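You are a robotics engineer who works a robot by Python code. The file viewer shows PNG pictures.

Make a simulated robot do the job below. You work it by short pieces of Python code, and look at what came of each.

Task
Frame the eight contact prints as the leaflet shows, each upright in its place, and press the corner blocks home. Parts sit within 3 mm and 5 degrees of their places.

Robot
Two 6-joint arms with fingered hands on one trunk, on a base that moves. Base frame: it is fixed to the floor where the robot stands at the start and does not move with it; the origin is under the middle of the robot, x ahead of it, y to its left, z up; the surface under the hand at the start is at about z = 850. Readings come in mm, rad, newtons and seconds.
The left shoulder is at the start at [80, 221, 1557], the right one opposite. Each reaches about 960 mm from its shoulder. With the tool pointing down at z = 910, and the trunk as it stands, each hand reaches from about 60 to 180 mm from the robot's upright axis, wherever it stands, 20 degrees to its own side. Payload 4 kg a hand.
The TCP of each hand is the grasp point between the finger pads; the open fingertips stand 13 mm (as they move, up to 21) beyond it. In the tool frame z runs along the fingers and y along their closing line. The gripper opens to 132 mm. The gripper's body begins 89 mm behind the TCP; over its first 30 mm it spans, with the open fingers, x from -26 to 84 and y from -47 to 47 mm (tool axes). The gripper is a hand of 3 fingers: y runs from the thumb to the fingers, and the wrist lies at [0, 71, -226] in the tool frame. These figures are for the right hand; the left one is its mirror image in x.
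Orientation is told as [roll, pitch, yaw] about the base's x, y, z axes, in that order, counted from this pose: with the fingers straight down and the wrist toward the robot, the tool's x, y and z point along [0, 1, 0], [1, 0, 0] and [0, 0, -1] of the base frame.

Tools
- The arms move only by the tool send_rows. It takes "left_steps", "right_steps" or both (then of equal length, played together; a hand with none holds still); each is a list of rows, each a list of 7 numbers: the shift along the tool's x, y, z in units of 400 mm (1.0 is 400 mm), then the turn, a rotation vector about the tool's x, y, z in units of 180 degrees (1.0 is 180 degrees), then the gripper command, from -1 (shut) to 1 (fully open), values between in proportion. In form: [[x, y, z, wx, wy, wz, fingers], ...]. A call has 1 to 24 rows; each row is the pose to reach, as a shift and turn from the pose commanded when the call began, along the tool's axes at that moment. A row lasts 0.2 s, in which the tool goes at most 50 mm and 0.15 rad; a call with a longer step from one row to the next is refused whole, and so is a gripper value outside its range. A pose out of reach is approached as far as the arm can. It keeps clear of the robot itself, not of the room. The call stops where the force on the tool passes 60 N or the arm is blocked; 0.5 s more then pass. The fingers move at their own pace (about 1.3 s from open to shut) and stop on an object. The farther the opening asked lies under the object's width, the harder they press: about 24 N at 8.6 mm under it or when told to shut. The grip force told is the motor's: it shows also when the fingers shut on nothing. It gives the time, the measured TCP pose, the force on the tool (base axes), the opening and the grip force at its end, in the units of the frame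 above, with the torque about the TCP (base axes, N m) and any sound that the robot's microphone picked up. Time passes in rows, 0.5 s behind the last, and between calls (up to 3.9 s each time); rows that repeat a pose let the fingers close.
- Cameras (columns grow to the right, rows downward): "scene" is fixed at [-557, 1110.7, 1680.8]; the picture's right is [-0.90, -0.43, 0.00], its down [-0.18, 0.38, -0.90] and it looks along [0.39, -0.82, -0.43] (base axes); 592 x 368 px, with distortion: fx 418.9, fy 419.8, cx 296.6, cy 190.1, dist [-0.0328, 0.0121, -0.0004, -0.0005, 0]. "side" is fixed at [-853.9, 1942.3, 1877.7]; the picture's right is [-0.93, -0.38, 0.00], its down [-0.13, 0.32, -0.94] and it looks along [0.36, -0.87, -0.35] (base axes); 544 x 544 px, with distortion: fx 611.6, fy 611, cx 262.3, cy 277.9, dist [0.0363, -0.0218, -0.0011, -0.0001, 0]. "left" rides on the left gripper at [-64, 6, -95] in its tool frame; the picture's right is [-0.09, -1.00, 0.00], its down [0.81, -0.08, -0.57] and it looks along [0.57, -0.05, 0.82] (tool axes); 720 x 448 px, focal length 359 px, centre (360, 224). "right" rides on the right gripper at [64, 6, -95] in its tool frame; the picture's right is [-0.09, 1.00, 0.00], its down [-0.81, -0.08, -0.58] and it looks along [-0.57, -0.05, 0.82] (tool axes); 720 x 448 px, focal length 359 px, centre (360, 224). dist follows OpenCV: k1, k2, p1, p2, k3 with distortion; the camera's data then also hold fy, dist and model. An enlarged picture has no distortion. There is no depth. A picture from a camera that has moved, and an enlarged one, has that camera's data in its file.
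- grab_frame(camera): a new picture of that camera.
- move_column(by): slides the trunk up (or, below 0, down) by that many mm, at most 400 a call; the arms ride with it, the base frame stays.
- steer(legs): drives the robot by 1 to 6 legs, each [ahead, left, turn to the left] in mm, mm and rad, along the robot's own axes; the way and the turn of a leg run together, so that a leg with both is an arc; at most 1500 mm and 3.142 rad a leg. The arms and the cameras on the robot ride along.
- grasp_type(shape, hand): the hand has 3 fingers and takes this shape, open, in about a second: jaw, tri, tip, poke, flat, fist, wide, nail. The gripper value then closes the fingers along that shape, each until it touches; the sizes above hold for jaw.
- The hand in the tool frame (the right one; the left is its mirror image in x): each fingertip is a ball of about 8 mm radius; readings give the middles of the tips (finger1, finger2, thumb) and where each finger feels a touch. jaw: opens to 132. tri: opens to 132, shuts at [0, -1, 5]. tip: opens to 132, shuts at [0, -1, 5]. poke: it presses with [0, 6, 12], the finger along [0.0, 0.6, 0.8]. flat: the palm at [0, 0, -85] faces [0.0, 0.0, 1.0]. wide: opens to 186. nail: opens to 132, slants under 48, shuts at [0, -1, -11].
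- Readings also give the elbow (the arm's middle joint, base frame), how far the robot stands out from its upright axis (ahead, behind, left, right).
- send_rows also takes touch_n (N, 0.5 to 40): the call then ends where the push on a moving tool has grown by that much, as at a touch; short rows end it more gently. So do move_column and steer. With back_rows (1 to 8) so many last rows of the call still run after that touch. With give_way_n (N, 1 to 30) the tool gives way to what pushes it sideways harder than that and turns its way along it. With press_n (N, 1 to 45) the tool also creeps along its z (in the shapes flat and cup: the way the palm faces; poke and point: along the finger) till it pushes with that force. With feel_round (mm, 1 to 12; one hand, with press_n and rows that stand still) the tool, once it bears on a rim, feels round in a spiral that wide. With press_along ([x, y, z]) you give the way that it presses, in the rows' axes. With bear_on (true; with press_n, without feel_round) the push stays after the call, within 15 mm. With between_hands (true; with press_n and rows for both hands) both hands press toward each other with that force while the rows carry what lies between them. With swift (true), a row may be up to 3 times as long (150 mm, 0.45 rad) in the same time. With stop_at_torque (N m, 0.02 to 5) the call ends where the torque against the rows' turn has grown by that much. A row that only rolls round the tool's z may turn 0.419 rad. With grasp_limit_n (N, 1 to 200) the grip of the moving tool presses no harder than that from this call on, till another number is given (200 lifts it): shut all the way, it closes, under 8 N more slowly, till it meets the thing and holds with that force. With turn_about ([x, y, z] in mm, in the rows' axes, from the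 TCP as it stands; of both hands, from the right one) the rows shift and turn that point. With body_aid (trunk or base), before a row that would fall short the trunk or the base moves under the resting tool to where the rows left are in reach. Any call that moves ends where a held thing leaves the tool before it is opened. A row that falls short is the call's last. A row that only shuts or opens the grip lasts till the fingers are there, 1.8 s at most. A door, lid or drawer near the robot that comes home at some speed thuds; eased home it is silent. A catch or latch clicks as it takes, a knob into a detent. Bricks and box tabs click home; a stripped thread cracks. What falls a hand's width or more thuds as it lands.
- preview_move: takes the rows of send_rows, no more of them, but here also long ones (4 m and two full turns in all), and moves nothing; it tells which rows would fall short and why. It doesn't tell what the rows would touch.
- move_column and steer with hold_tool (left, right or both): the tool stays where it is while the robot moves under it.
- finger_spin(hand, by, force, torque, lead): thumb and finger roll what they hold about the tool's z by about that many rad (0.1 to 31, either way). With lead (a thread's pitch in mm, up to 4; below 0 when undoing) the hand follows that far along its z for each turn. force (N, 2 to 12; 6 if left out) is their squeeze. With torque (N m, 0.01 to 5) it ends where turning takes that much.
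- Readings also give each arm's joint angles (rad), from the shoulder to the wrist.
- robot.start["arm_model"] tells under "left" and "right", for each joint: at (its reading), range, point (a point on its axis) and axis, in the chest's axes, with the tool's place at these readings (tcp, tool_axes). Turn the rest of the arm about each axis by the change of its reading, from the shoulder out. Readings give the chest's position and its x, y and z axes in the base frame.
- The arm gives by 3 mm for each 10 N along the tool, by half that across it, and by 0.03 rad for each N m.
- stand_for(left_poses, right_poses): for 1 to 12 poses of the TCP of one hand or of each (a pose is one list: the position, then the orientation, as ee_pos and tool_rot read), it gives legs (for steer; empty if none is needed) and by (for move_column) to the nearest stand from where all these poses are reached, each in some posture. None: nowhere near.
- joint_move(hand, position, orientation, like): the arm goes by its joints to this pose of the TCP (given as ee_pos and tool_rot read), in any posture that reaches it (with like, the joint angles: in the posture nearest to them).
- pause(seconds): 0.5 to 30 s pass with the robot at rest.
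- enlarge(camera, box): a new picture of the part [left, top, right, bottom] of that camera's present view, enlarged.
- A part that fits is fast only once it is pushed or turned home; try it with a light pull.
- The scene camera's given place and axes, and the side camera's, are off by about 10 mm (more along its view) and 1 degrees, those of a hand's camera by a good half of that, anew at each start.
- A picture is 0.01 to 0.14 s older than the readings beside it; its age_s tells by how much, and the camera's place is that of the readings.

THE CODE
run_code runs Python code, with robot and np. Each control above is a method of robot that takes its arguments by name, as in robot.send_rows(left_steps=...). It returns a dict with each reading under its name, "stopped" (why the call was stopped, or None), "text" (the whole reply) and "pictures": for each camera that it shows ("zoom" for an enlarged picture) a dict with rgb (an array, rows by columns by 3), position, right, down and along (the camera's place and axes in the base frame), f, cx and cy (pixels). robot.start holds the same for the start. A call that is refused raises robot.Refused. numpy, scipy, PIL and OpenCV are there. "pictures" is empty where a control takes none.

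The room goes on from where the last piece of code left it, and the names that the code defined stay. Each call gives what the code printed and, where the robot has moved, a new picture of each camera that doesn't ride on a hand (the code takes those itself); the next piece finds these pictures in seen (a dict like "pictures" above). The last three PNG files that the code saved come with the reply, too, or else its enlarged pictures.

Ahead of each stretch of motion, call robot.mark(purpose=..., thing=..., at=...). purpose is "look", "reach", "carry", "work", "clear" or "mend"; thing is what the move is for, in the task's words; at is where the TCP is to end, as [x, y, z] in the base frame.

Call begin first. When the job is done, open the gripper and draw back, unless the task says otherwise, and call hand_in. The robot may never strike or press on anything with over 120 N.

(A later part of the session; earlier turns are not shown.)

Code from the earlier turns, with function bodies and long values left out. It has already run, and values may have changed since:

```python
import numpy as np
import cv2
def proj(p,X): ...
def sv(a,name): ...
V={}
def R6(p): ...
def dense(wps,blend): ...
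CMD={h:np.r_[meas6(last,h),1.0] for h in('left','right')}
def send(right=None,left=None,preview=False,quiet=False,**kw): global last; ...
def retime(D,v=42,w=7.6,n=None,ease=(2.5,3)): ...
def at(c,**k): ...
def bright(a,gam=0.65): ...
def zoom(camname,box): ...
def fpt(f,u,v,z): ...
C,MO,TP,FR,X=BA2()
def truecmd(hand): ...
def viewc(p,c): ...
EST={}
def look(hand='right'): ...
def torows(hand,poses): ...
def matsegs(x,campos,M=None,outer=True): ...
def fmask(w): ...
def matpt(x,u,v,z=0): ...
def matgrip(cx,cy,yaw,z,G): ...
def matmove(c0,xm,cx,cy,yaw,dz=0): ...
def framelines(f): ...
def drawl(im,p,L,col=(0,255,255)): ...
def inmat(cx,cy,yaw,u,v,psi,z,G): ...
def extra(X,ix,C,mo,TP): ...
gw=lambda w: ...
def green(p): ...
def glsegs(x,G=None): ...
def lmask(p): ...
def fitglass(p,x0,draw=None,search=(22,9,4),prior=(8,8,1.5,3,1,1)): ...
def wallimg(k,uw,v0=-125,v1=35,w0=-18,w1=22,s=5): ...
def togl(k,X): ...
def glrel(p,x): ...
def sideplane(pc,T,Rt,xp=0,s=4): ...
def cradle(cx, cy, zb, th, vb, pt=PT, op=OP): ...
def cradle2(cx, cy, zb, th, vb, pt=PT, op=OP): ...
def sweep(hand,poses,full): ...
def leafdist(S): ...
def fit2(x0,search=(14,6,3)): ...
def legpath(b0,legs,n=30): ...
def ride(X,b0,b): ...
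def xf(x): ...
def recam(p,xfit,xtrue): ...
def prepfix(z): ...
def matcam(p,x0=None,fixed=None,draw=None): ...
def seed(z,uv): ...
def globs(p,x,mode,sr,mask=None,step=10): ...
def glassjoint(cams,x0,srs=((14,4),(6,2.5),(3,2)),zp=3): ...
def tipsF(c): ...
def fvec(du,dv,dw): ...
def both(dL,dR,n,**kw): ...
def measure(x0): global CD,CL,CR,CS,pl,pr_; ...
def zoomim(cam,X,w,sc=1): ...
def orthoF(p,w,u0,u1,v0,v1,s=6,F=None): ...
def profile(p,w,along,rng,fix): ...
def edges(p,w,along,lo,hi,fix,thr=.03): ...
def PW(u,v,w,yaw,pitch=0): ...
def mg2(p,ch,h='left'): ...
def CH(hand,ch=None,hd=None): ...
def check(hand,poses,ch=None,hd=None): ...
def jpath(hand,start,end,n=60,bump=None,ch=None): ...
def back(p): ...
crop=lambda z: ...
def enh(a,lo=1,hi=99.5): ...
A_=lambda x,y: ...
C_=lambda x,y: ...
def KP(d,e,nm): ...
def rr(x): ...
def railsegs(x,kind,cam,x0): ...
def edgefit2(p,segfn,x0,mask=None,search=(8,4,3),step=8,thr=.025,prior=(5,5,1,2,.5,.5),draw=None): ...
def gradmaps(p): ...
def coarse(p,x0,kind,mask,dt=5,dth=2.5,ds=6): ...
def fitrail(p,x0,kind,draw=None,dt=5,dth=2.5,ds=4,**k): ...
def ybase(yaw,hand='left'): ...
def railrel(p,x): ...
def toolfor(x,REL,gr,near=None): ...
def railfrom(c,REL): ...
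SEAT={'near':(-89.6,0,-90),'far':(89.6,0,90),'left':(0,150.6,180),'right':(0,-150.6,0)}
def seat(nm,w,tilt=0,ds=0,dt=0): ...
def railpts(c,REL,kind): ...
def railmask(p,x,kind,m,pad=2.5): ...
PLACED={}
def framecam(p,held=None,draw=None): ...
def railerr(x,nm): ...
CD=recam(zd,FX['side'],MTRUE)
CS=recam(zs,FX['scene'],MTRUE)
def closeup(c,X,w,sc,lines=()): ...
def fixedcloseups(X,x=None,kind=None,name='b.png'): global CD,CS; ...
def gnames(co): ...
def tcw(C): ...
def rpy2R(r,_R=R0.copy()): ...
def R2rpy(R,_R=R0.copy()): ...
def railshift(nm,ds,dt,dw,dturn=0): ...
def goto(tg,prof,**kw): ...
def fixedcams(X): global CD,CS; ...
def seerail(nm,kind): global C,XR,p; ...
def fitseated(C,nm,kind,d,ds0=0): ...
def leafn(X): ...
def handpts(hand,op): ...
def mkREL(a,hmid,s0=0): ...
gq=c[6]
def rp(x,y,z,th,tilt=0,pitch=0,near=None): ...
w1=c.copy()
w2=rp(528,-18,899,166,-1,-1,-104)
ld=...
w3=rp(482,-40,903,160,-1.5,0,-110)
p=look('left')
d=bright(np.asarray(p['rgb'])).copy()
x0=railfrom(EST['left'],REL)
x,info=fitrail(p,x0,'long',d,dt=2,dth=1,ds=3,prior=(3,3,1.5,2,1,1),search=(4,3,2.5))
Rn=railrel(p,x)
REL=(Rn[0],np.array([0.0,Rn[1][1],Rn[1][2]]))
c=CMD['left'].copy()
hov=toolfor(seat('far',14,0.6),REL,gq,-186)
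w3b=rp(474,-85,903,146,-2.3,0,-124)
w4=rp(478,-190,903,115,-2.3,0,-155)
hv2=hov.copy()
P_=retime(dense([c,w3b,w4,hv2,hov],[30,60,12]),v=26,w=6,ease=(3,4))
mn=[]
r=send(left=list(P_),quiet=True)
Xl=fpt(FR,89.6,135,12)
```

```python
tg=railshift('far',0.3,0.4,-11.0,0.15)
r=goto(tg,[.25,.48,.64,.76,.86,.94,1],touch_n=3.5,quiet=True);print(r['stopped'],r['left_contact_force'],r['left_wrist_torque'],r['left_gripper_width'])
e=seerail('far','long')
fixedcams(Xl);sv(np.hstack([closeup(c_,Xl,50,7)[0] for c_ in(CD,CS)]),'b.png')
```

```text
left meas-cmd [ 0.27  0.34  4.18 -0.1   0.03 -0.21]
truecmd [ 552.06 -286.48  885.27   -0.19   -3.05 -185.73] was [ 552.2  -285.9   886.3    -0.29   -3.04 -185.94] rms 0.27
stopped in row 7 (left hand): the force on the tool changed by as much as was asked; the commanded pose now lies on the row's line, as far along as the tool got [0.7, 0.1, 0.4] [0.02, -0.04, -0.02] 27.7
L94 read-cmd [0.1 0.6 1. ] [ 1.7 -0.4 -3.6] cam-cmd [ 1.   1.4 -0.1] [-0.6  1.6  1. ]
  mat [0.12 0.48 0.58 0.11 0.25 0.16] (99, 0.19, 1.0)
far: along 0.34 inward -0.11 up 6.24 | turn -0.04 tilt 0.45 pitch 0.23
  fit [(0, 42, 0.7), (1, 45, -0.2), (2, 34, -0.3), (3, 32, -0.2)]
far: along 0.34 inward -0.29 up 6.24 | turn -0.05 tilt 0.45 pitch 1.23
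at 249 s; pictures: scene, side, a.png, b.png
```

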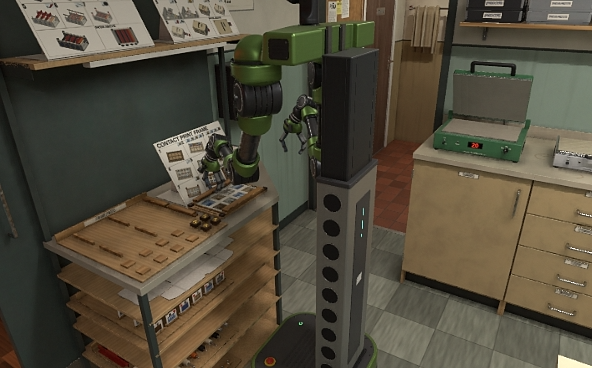

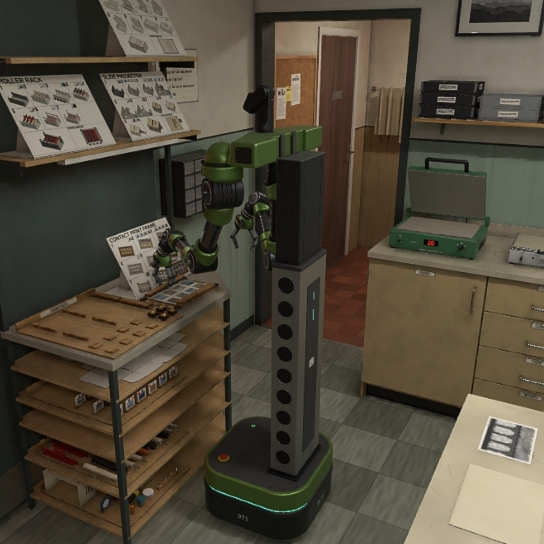

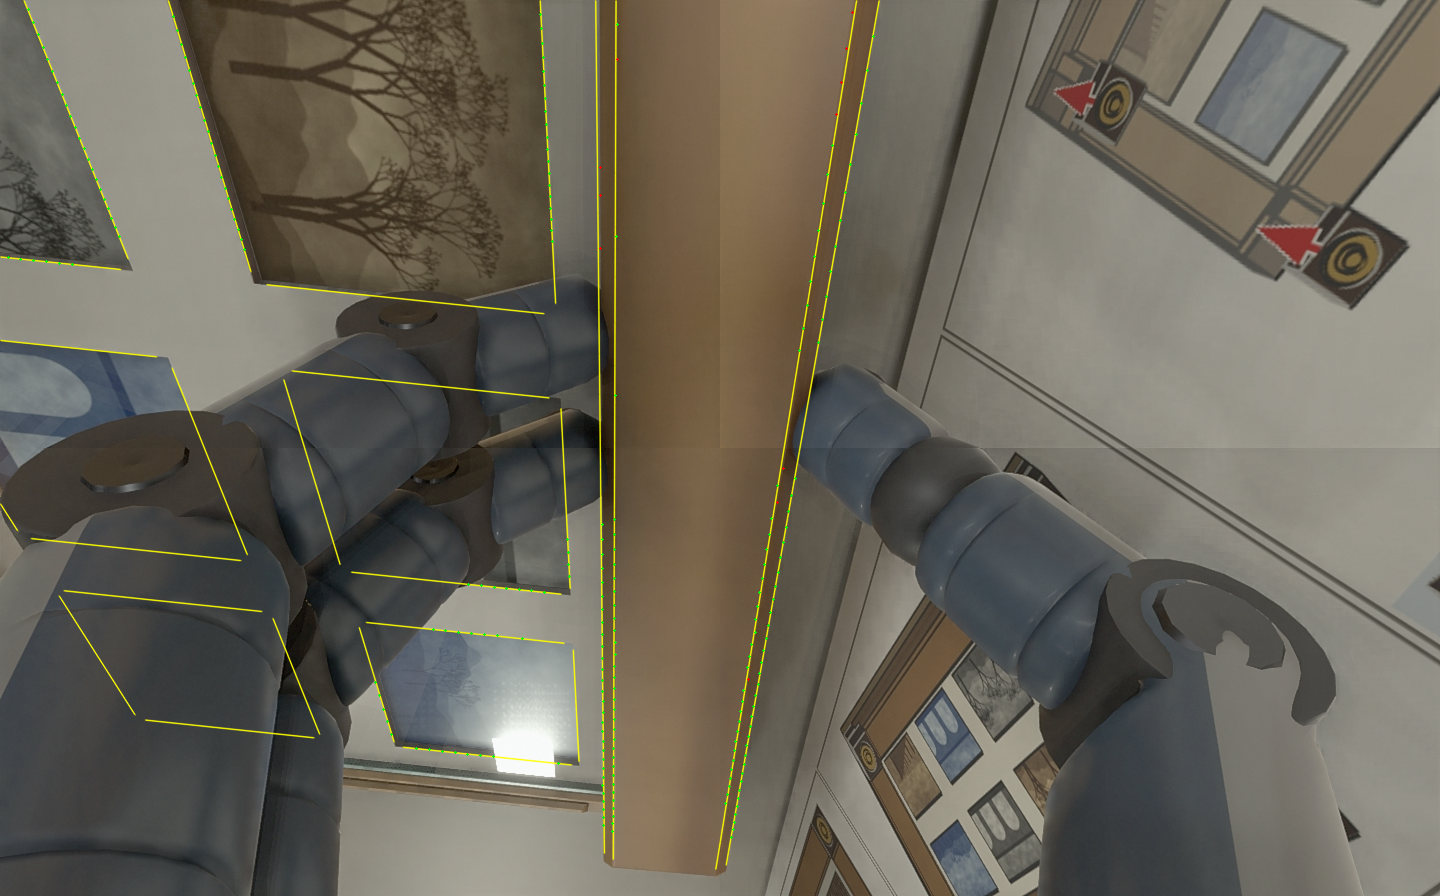

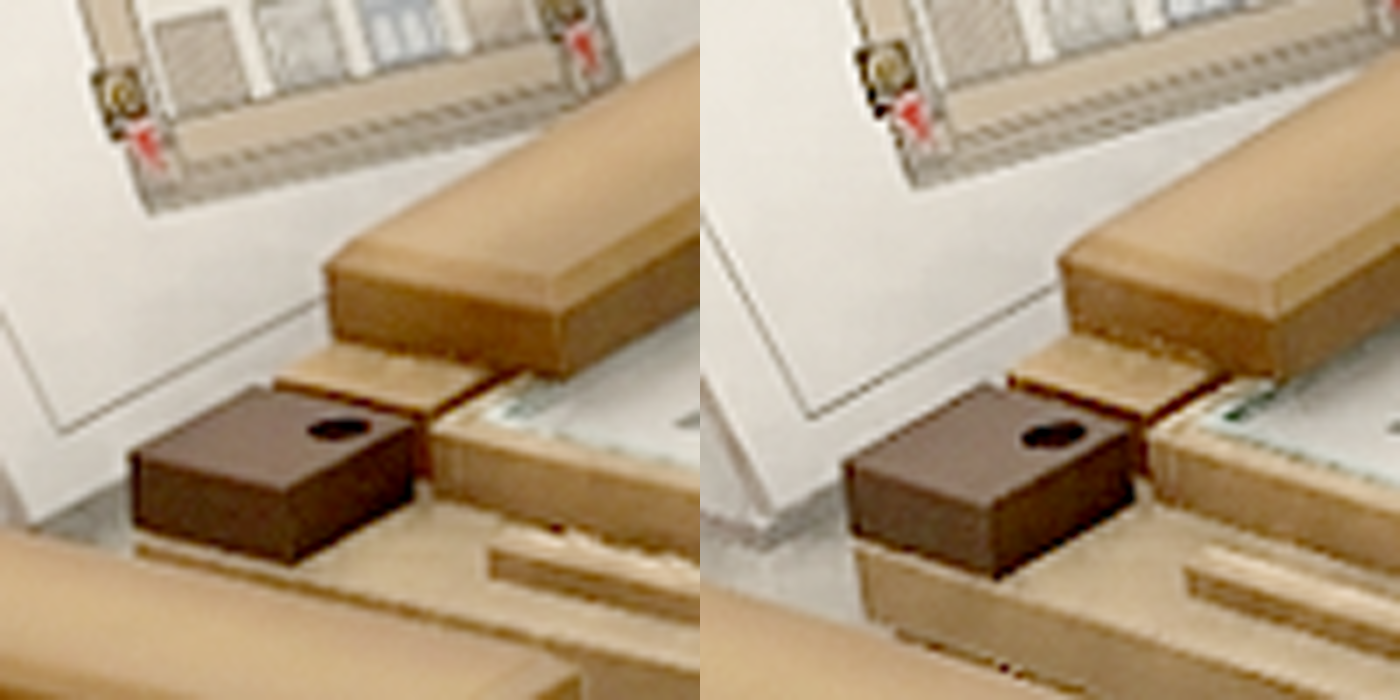

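```python
t1=railshift('far',1.9,0.1,0.2,0)
t2=railshift('far',1.9,0.2,-2.5,0)
c=CMD['left'].copy()
r=send(left=[(c+t1)/2,t1,t1,(t1+t2)/2,t2],touch_n=4,quiet=True);print(r['stopped'],r['left_contact_force'],r['left_wrist_torque'],r['left_gripper_width'])
if r['stopped']:truecmd('left')
e=seerail('far','long')
fixedcams(Xl);sv(np.hstack([closeup(c_,Xl,50,7)[0] for c_ in(CD,CS)]),'b.png')
```

```text
left meas-cmd [ 0.15 -0.13  3.33 -0.04  0.07 -0.14]
None [0.3, -0.2, 3.8] [-0.04, -0.1, -0.01] 27.4
L95 read-cmd [ 0.1 -0.1  3.3] [ 0.6 -1.3 -2.5] cam-cmd [-0.6  0.8  1.8] [ 0.2 -2.6 -0.3]
  mat [0.09 0.34 0.54 0.1  0.3  0.19] (97, 0.2, 1.0)
far: along 1.76 inward 0.67 up 5.72 | turn -0.04 tilt 0.29 pitch 0.26
  fit [(0, 36, 1.1), (1, 44, 0.3), (2, 40, -0.6), (3, 38, -0.3)]
far: along 1.76 inward 0.26 up 5.72 | turn -0.19 tilt 0.29 pitch 1.48
at 250 s; pictures: scene, side, a.png, b.png
```

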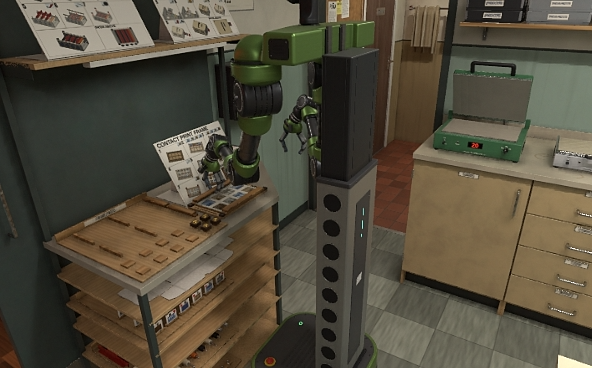

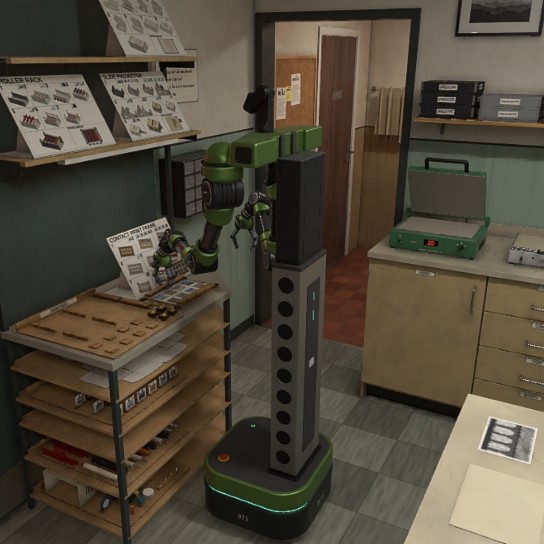

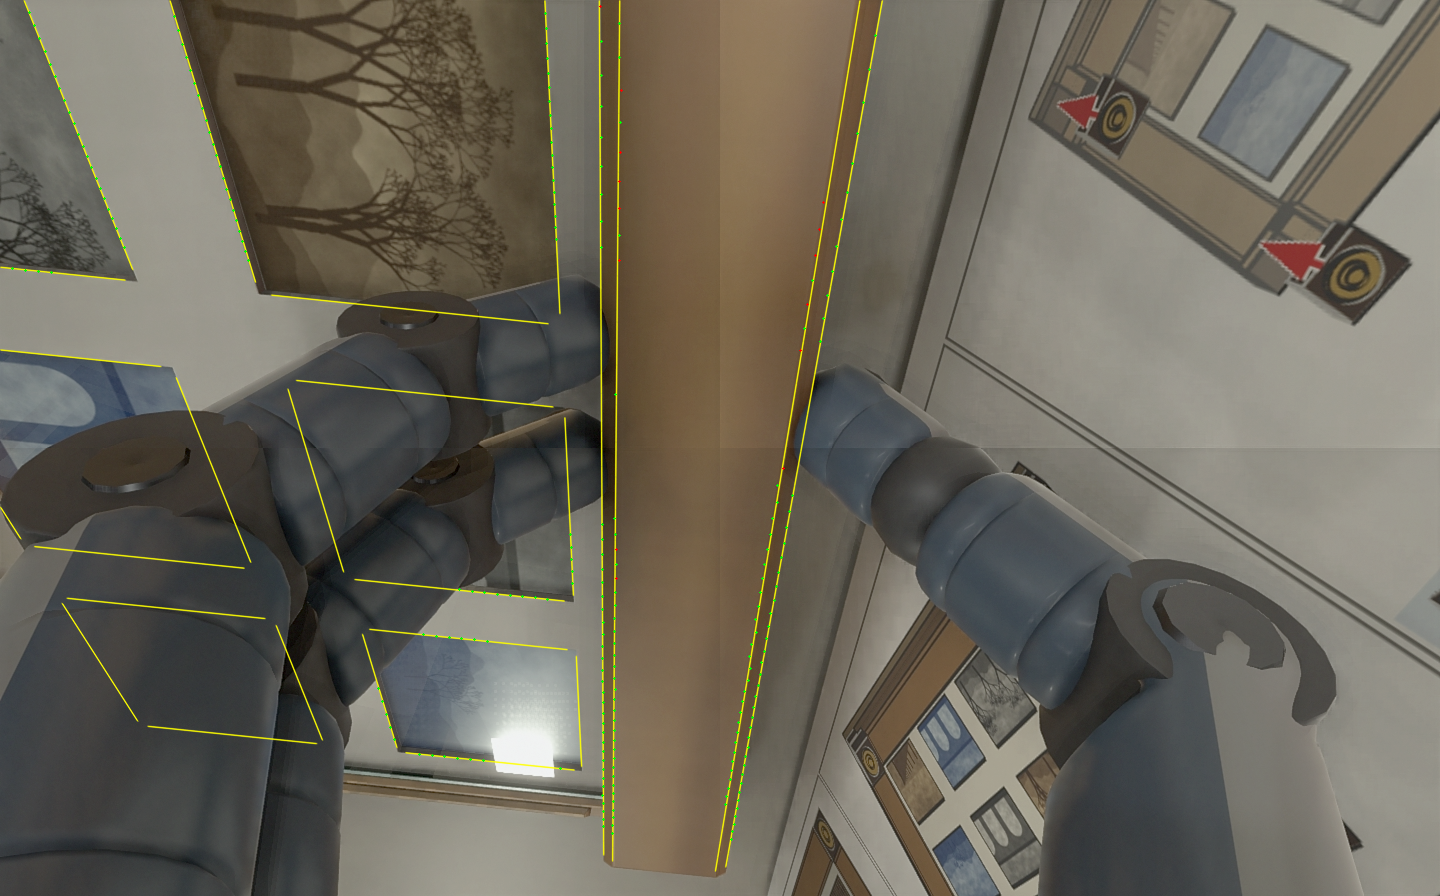

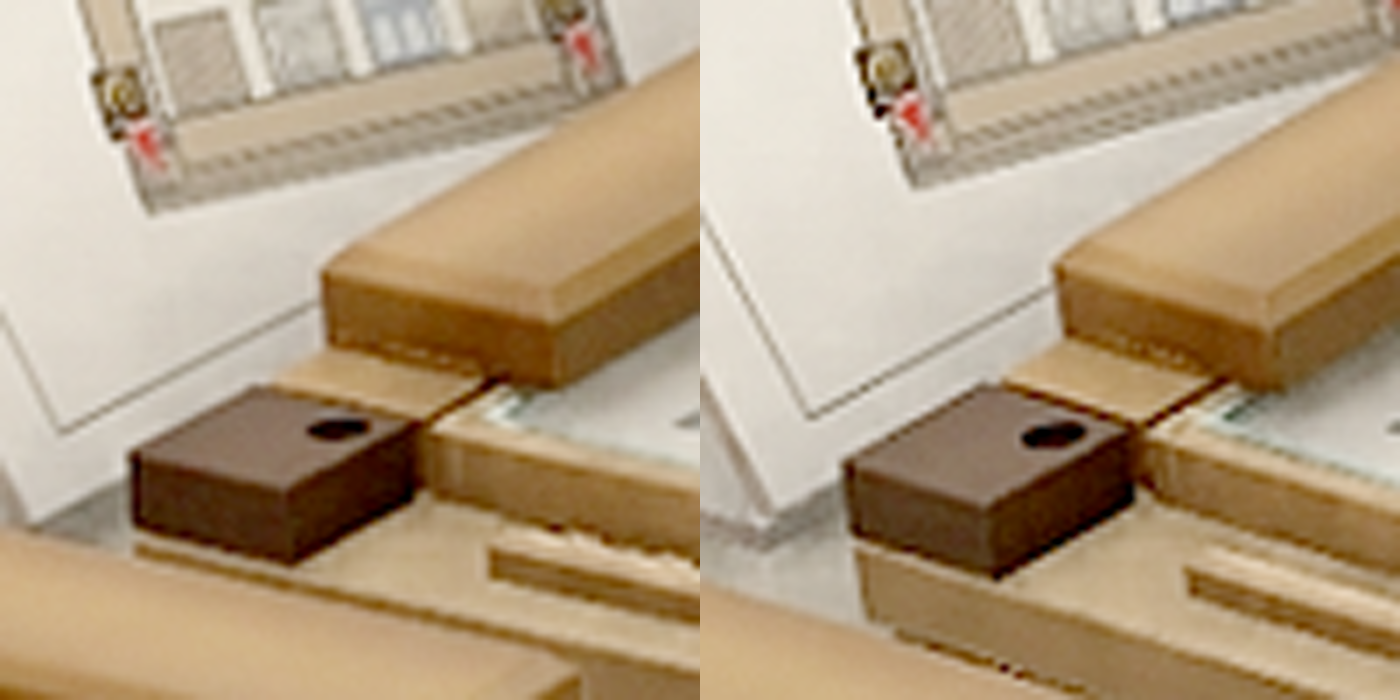

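```python
Xr=fpt(FR,89.6,-139,8)
pr=robot.grab_frame(camera='right')['pictures']['right']
u,v=proj(pr,Xr)[0];print(u,v)
u=max(u,60)
z=zoom('right',[u-60,v-37,u+60,v+38]);sv(cv2.resize(enh(np.asarray(z['rgb'])),None,fx=2,fy=2,interpolation=cv2.INTER_CUBIC),'a.png')
fixedcams(Xr);sv(np.hstack([closeup(c_,Xr,50,7)[0] for c_ in(CD,CS)]),'b.png')
```

```text
58.17072415414498 258.3729547664879
at 250 s; pictures: a.png, b.png
```

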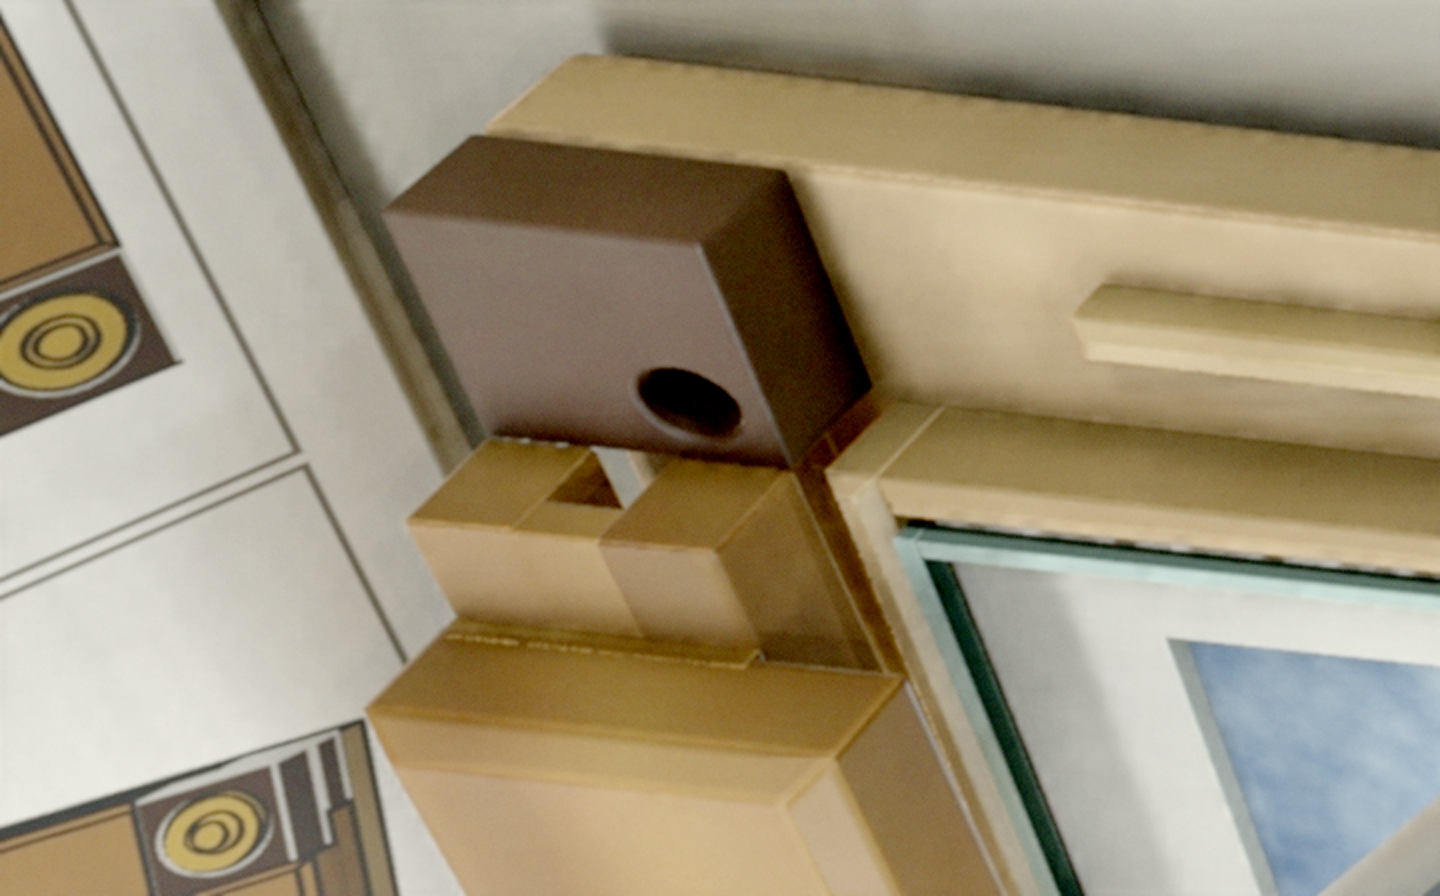

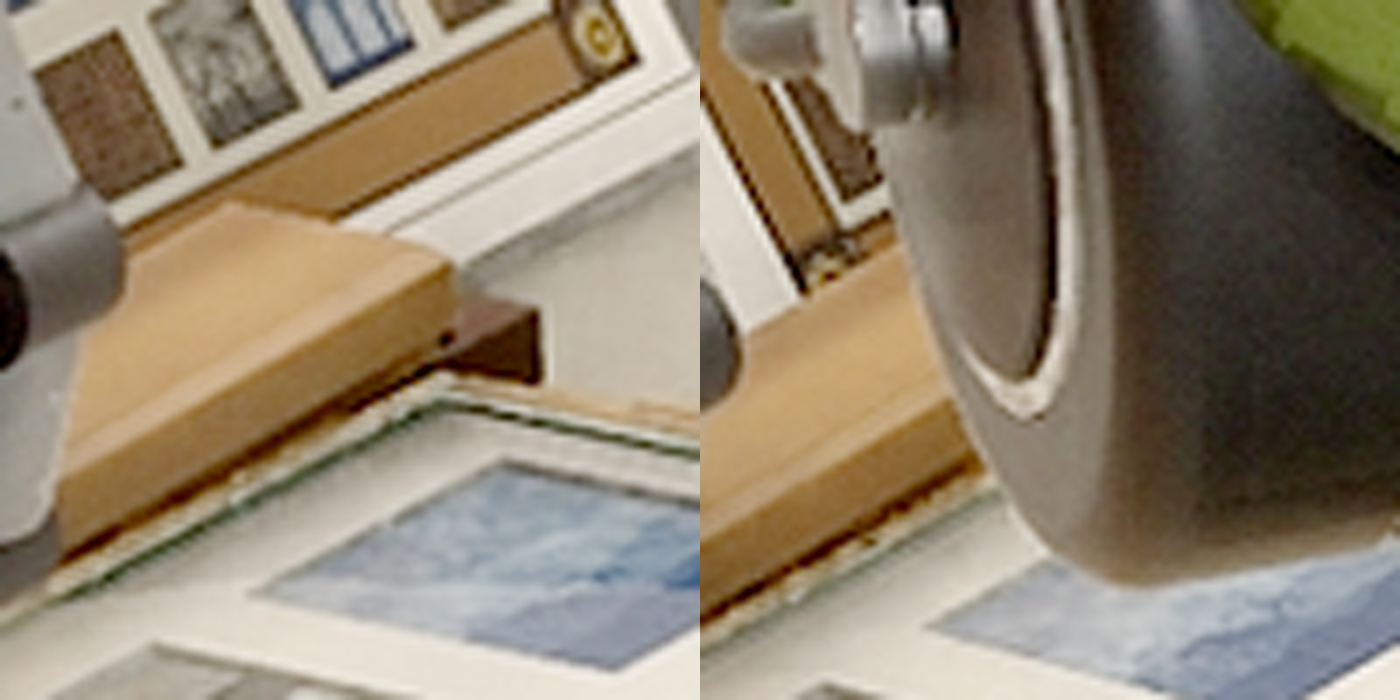

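```python
t1=railshift('far',1.0,-0.1,1.2,0.05)
c=CMD['left'].copy()
r=send(left=[t1,t1],quiet=True);print(r['stopped'],r['left_contact_force'],r['left_wrist_torque'],r['left_gripper_width'])
if r['stopped']:truecmd('left')
e=seerail('far','long')
def rzoom(X,name,w=60):
    pr=robot.grab_frame(camera='right')['pictures']['right'];u,v=proj(pr,X)[0];u=np.clip(u,w,720-w);h=w*448/720;v=np.clip(v,h,448-h)
    z=zoom('right',[u-w,v-h,u+w,v+h]);sv(cv2.resize(enh(np.asarray(z['rgb'])),None,fx=2,fy=2,interpolation=cv2.INTER_CUBIC),name);return z
z=rzoom(Xr,'a.png')
fixedcams(Xl);sv(np.hstack([closeup(c_,Xl,50,7)[0] for c_ in(CD,CS)]),'b.png')
```

```text
left meas-cmd [-0.05 -1.01  2.13 -0.04  0.07 -0.19]
None [1.1, -0.3, 3.1] [-0.07, -0.08, 0.0] 27.4
L96 read-cmd [-0.1 -1.   2.1] [ 0.6 -1.3 -3.4] cam-cmd [-0.9 -0.   0.6] [ 0.3 -2.8 -1.3]
  mat [0.15 0.48 0.71 0.11 0.29 0.22] (97, 0.18, 1.0)
far: along 1.80 inward 0.76 up 5.72 | turn -0.05 tilt 0.25 pitch 0.26
  fit [(0, 36, 1.0), (1, 44, 0.3), (2, 40, -0.5), (3, 38, -0.3)]
far: along 1.80 inward 0.33 up 5.72 | turn -0.19 tilt 0.25 pitch 1.47
at 251 s; pictures: scene, side, a.png, b.png
```

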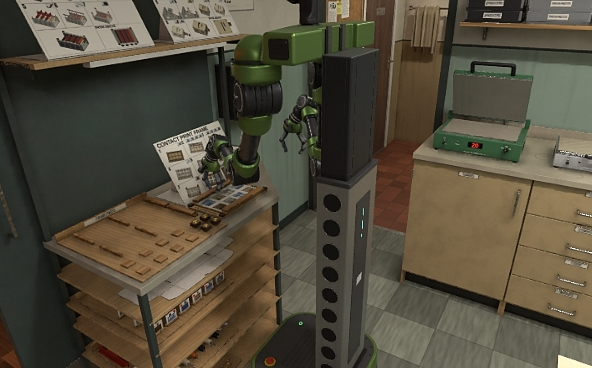

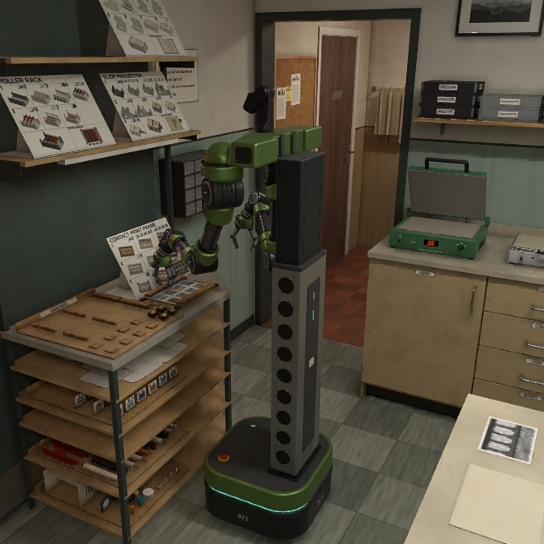

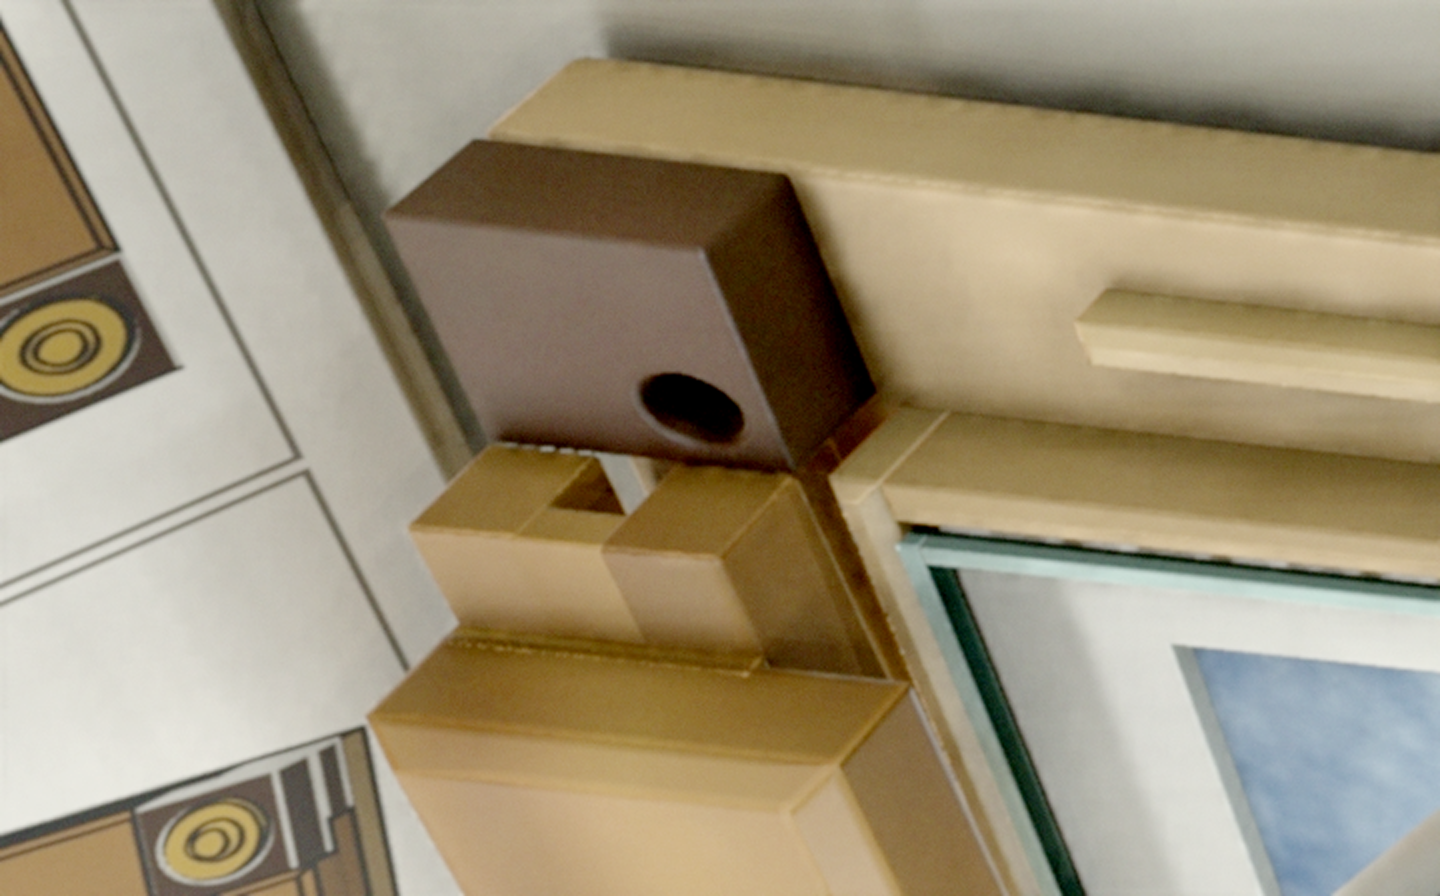

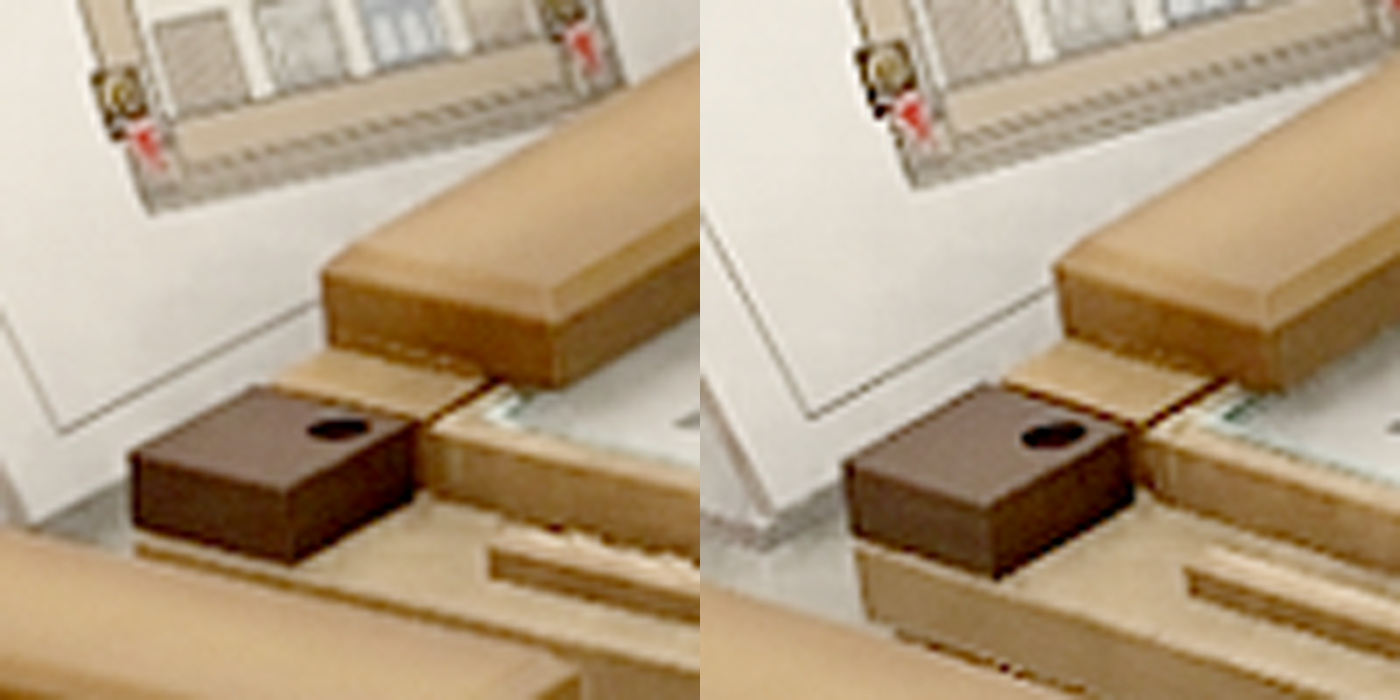

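```python
t1=railshift('far',0.7,-0.2,1.5,0.05)
r=send(left=[t1,t1,at(t1,g=gw(38))],quiet=True);print(r['stopped'],r['left_contact_force'],r['left_wrist_torque'],r['left_gripper_width'])
if r['stopped']:truecmd('left')
p=look('left');d=bright(np.asarray(p['rgb'])).copy()
C=framecam(p,(seat('far',2),'long'),d);e,xs=fitseated(C,'far','long',d);sv(d,'c.png')
z=rzoom(Xr,'a.png')
fixedcams(Xl);sv(np.hstack([closeup(c_,Xl,50,7)[0] for c_ in(CD,CS)]),'b.png')
```

```text
left meas-cmd [ 0.18 -0.29 -0.87 -0.1   0.01 -0.24]
None [0.9, 0.5, 0.2] [0.02, -0.01, 0.01] 37.1
L97 read-cmd [ 0.2 -0.3 -0.9] [ 1.7 -0.4 -4.3] cam-cmd [ 0.3  1.2 -2. ] [ 1.1 -0.  -1.6]
  mat [ 0.35  0.83 -0.08  0.12  0.24  0.11] (107, 0.16, 1.0)
  free [(0, 48, 0.6), (1, 52, -0.3), (2, 51, -0.1), (3, 43, -0.0), (5, 9, 0.0)]
far: along 0.87 inward -0.36 up 0.66 | turn -0.04 tilt -0.00 pitch -0.20
  flat [(0, 48, 0.3), (1, 52, -0.8), (2, 50, 0.0), (3, 43, 0.3), (5, 9, 0.0)]
far: along 0.37 inward -0.33 up 0.00 | turn -0.02 tilt 0.00 pitch 0.00
at 252 s; pictures: scene, side, c.png, a.png, b.png
```

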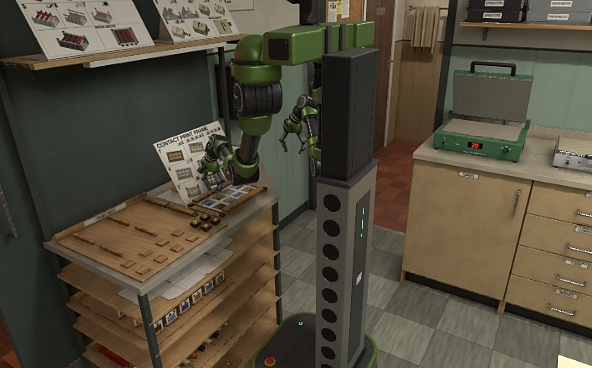

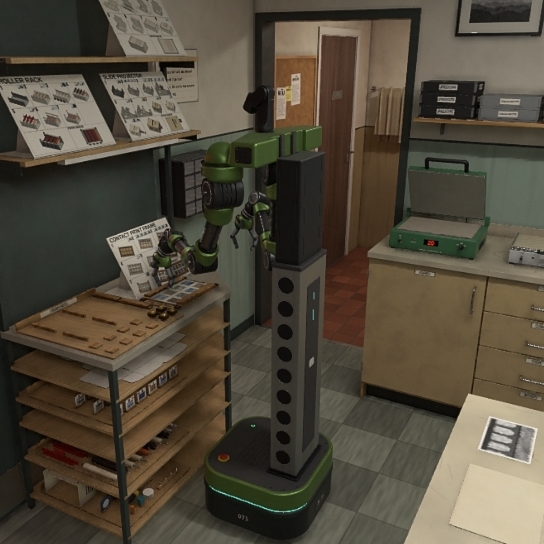

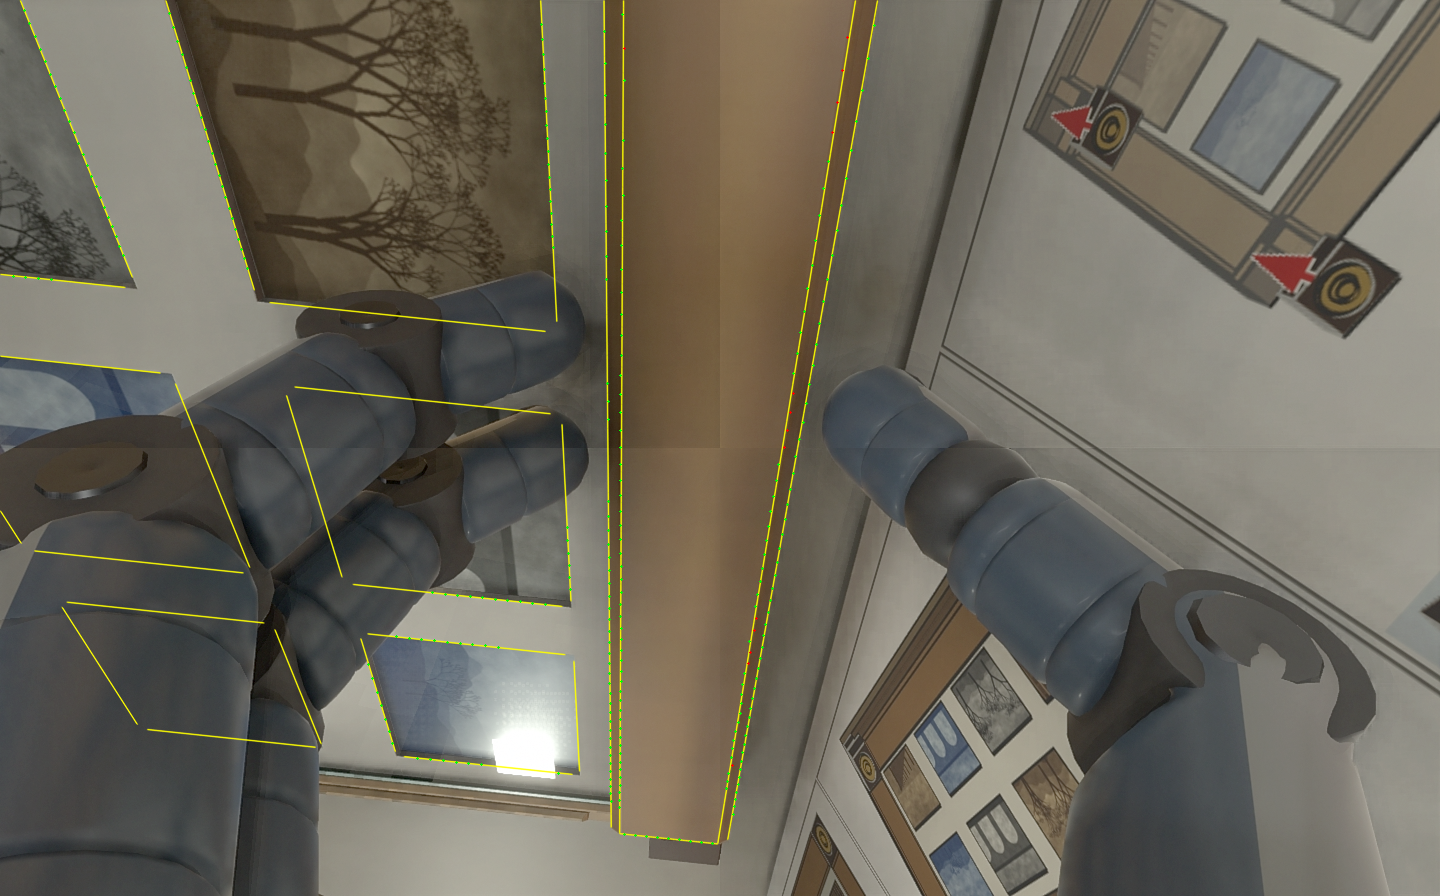

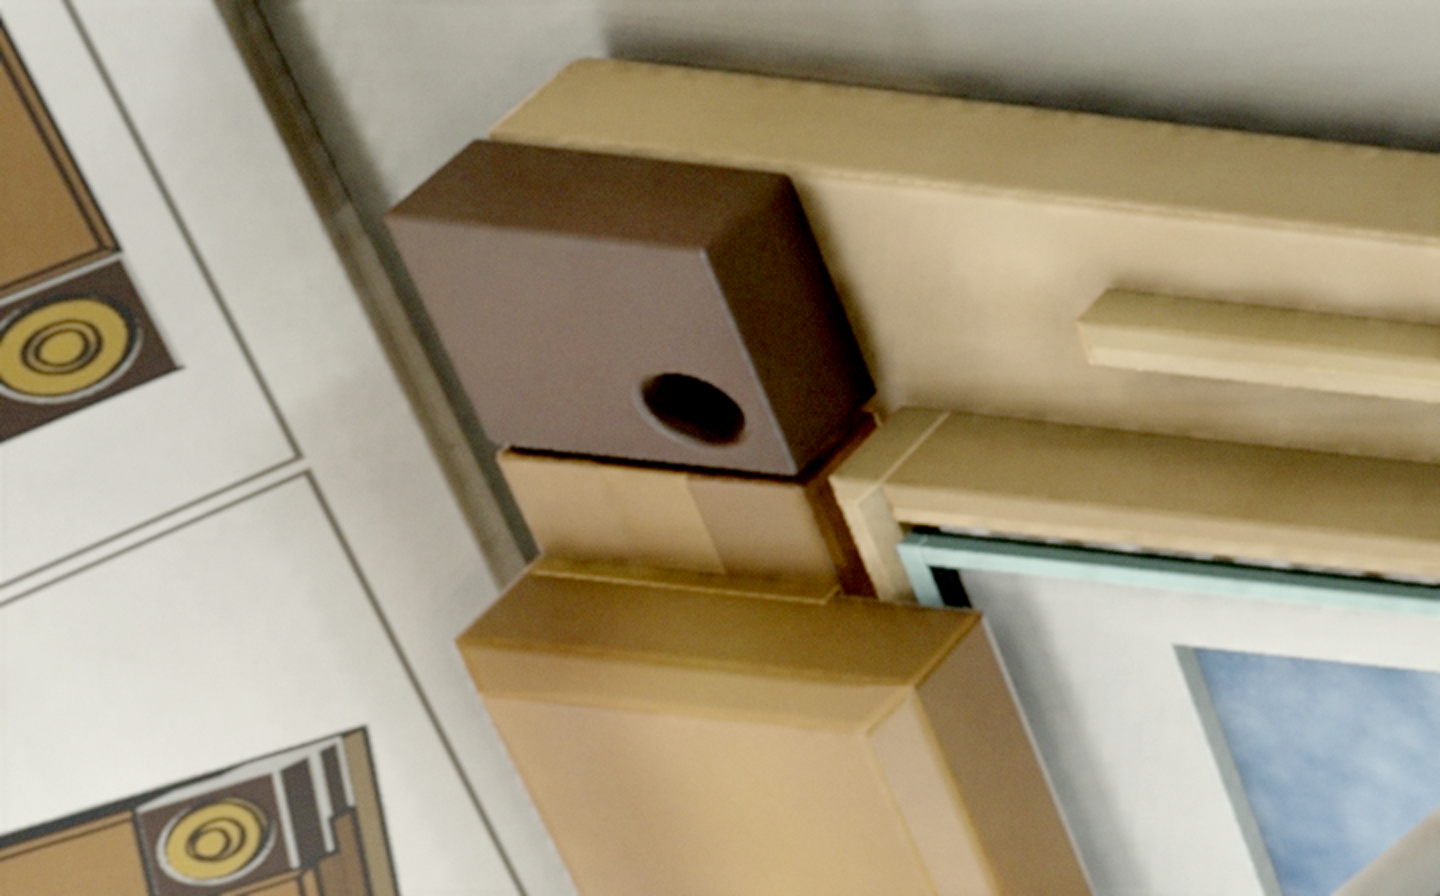

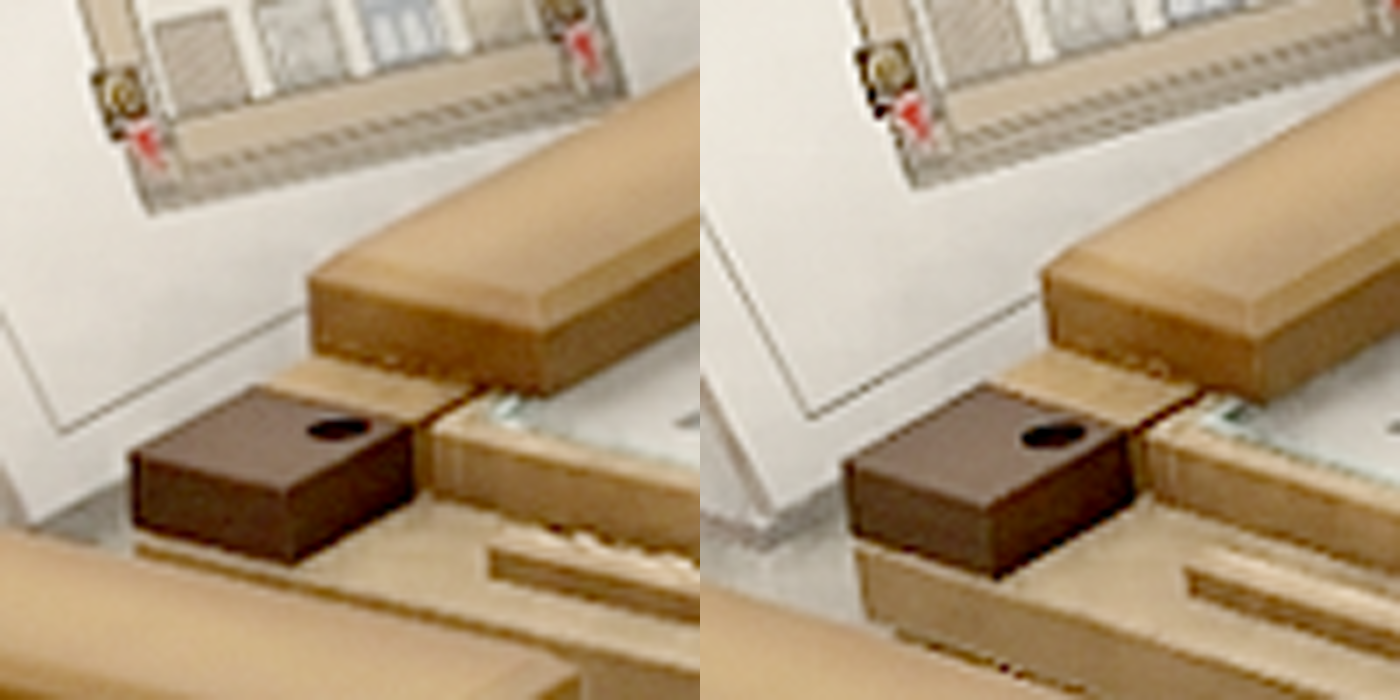

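```python
PLACED['far']=(xs,'long')
print(SEAT)
pp=viewc(V['L90'],V['L90']['est']);d=bright(np.asarray(pp['rgb'])).copy()
S1=np.array([569.6,-80.9,860.5,-5.07,0,0]);S2=np.array([726.9,-94.8,860.5,-5.1,0,0])
for X_ in(S1,S2):
    for A,B in railsegs(X_,'short',pp,X_):cv2.line(d,*[tuple(np.round(q*16).astype(int).tolist()) for q in proj(pp,[A,B])],(0,255,255),1,cv2.LINE_AA,4)
sv(d,'a.png')
fixedcams(np.array([640,-85,875.]))
ims=[]
for c_ in(CD,CS):
    dd=enh(np.asarray(c_['rgb'])).copy()
    for X_ in(S1,S2):
        for A,B in railsegs(X_,'short',c_,X_):cv2.line(dd,*[tuple(np.round(q*16).astype(int).tolist()) for q in proj(c_,[A,B])],(0,255,255),1,cv2.LINE_AA,4)
    u,v=proj(c_,[640,-85,875.])[0].astype(int);ims.append(cv2.resize(dd[max(v-80,0):max(v-80,0)+160,max(u-200,0):max(u-200,0)+400],None,fx=3.5,fy=3.5,interpolation=cv2.INTER_CUBIC))
sv(np.vstack(ims),'b.png')
```

```text
{'near': (-89.6, 0, -90), 'far': (89.6, 0, 90), 'left': (0, 150.6, 180), 'right': (0, -150.6, 0)}
at 252 s; pictures: a.png, b.png
```

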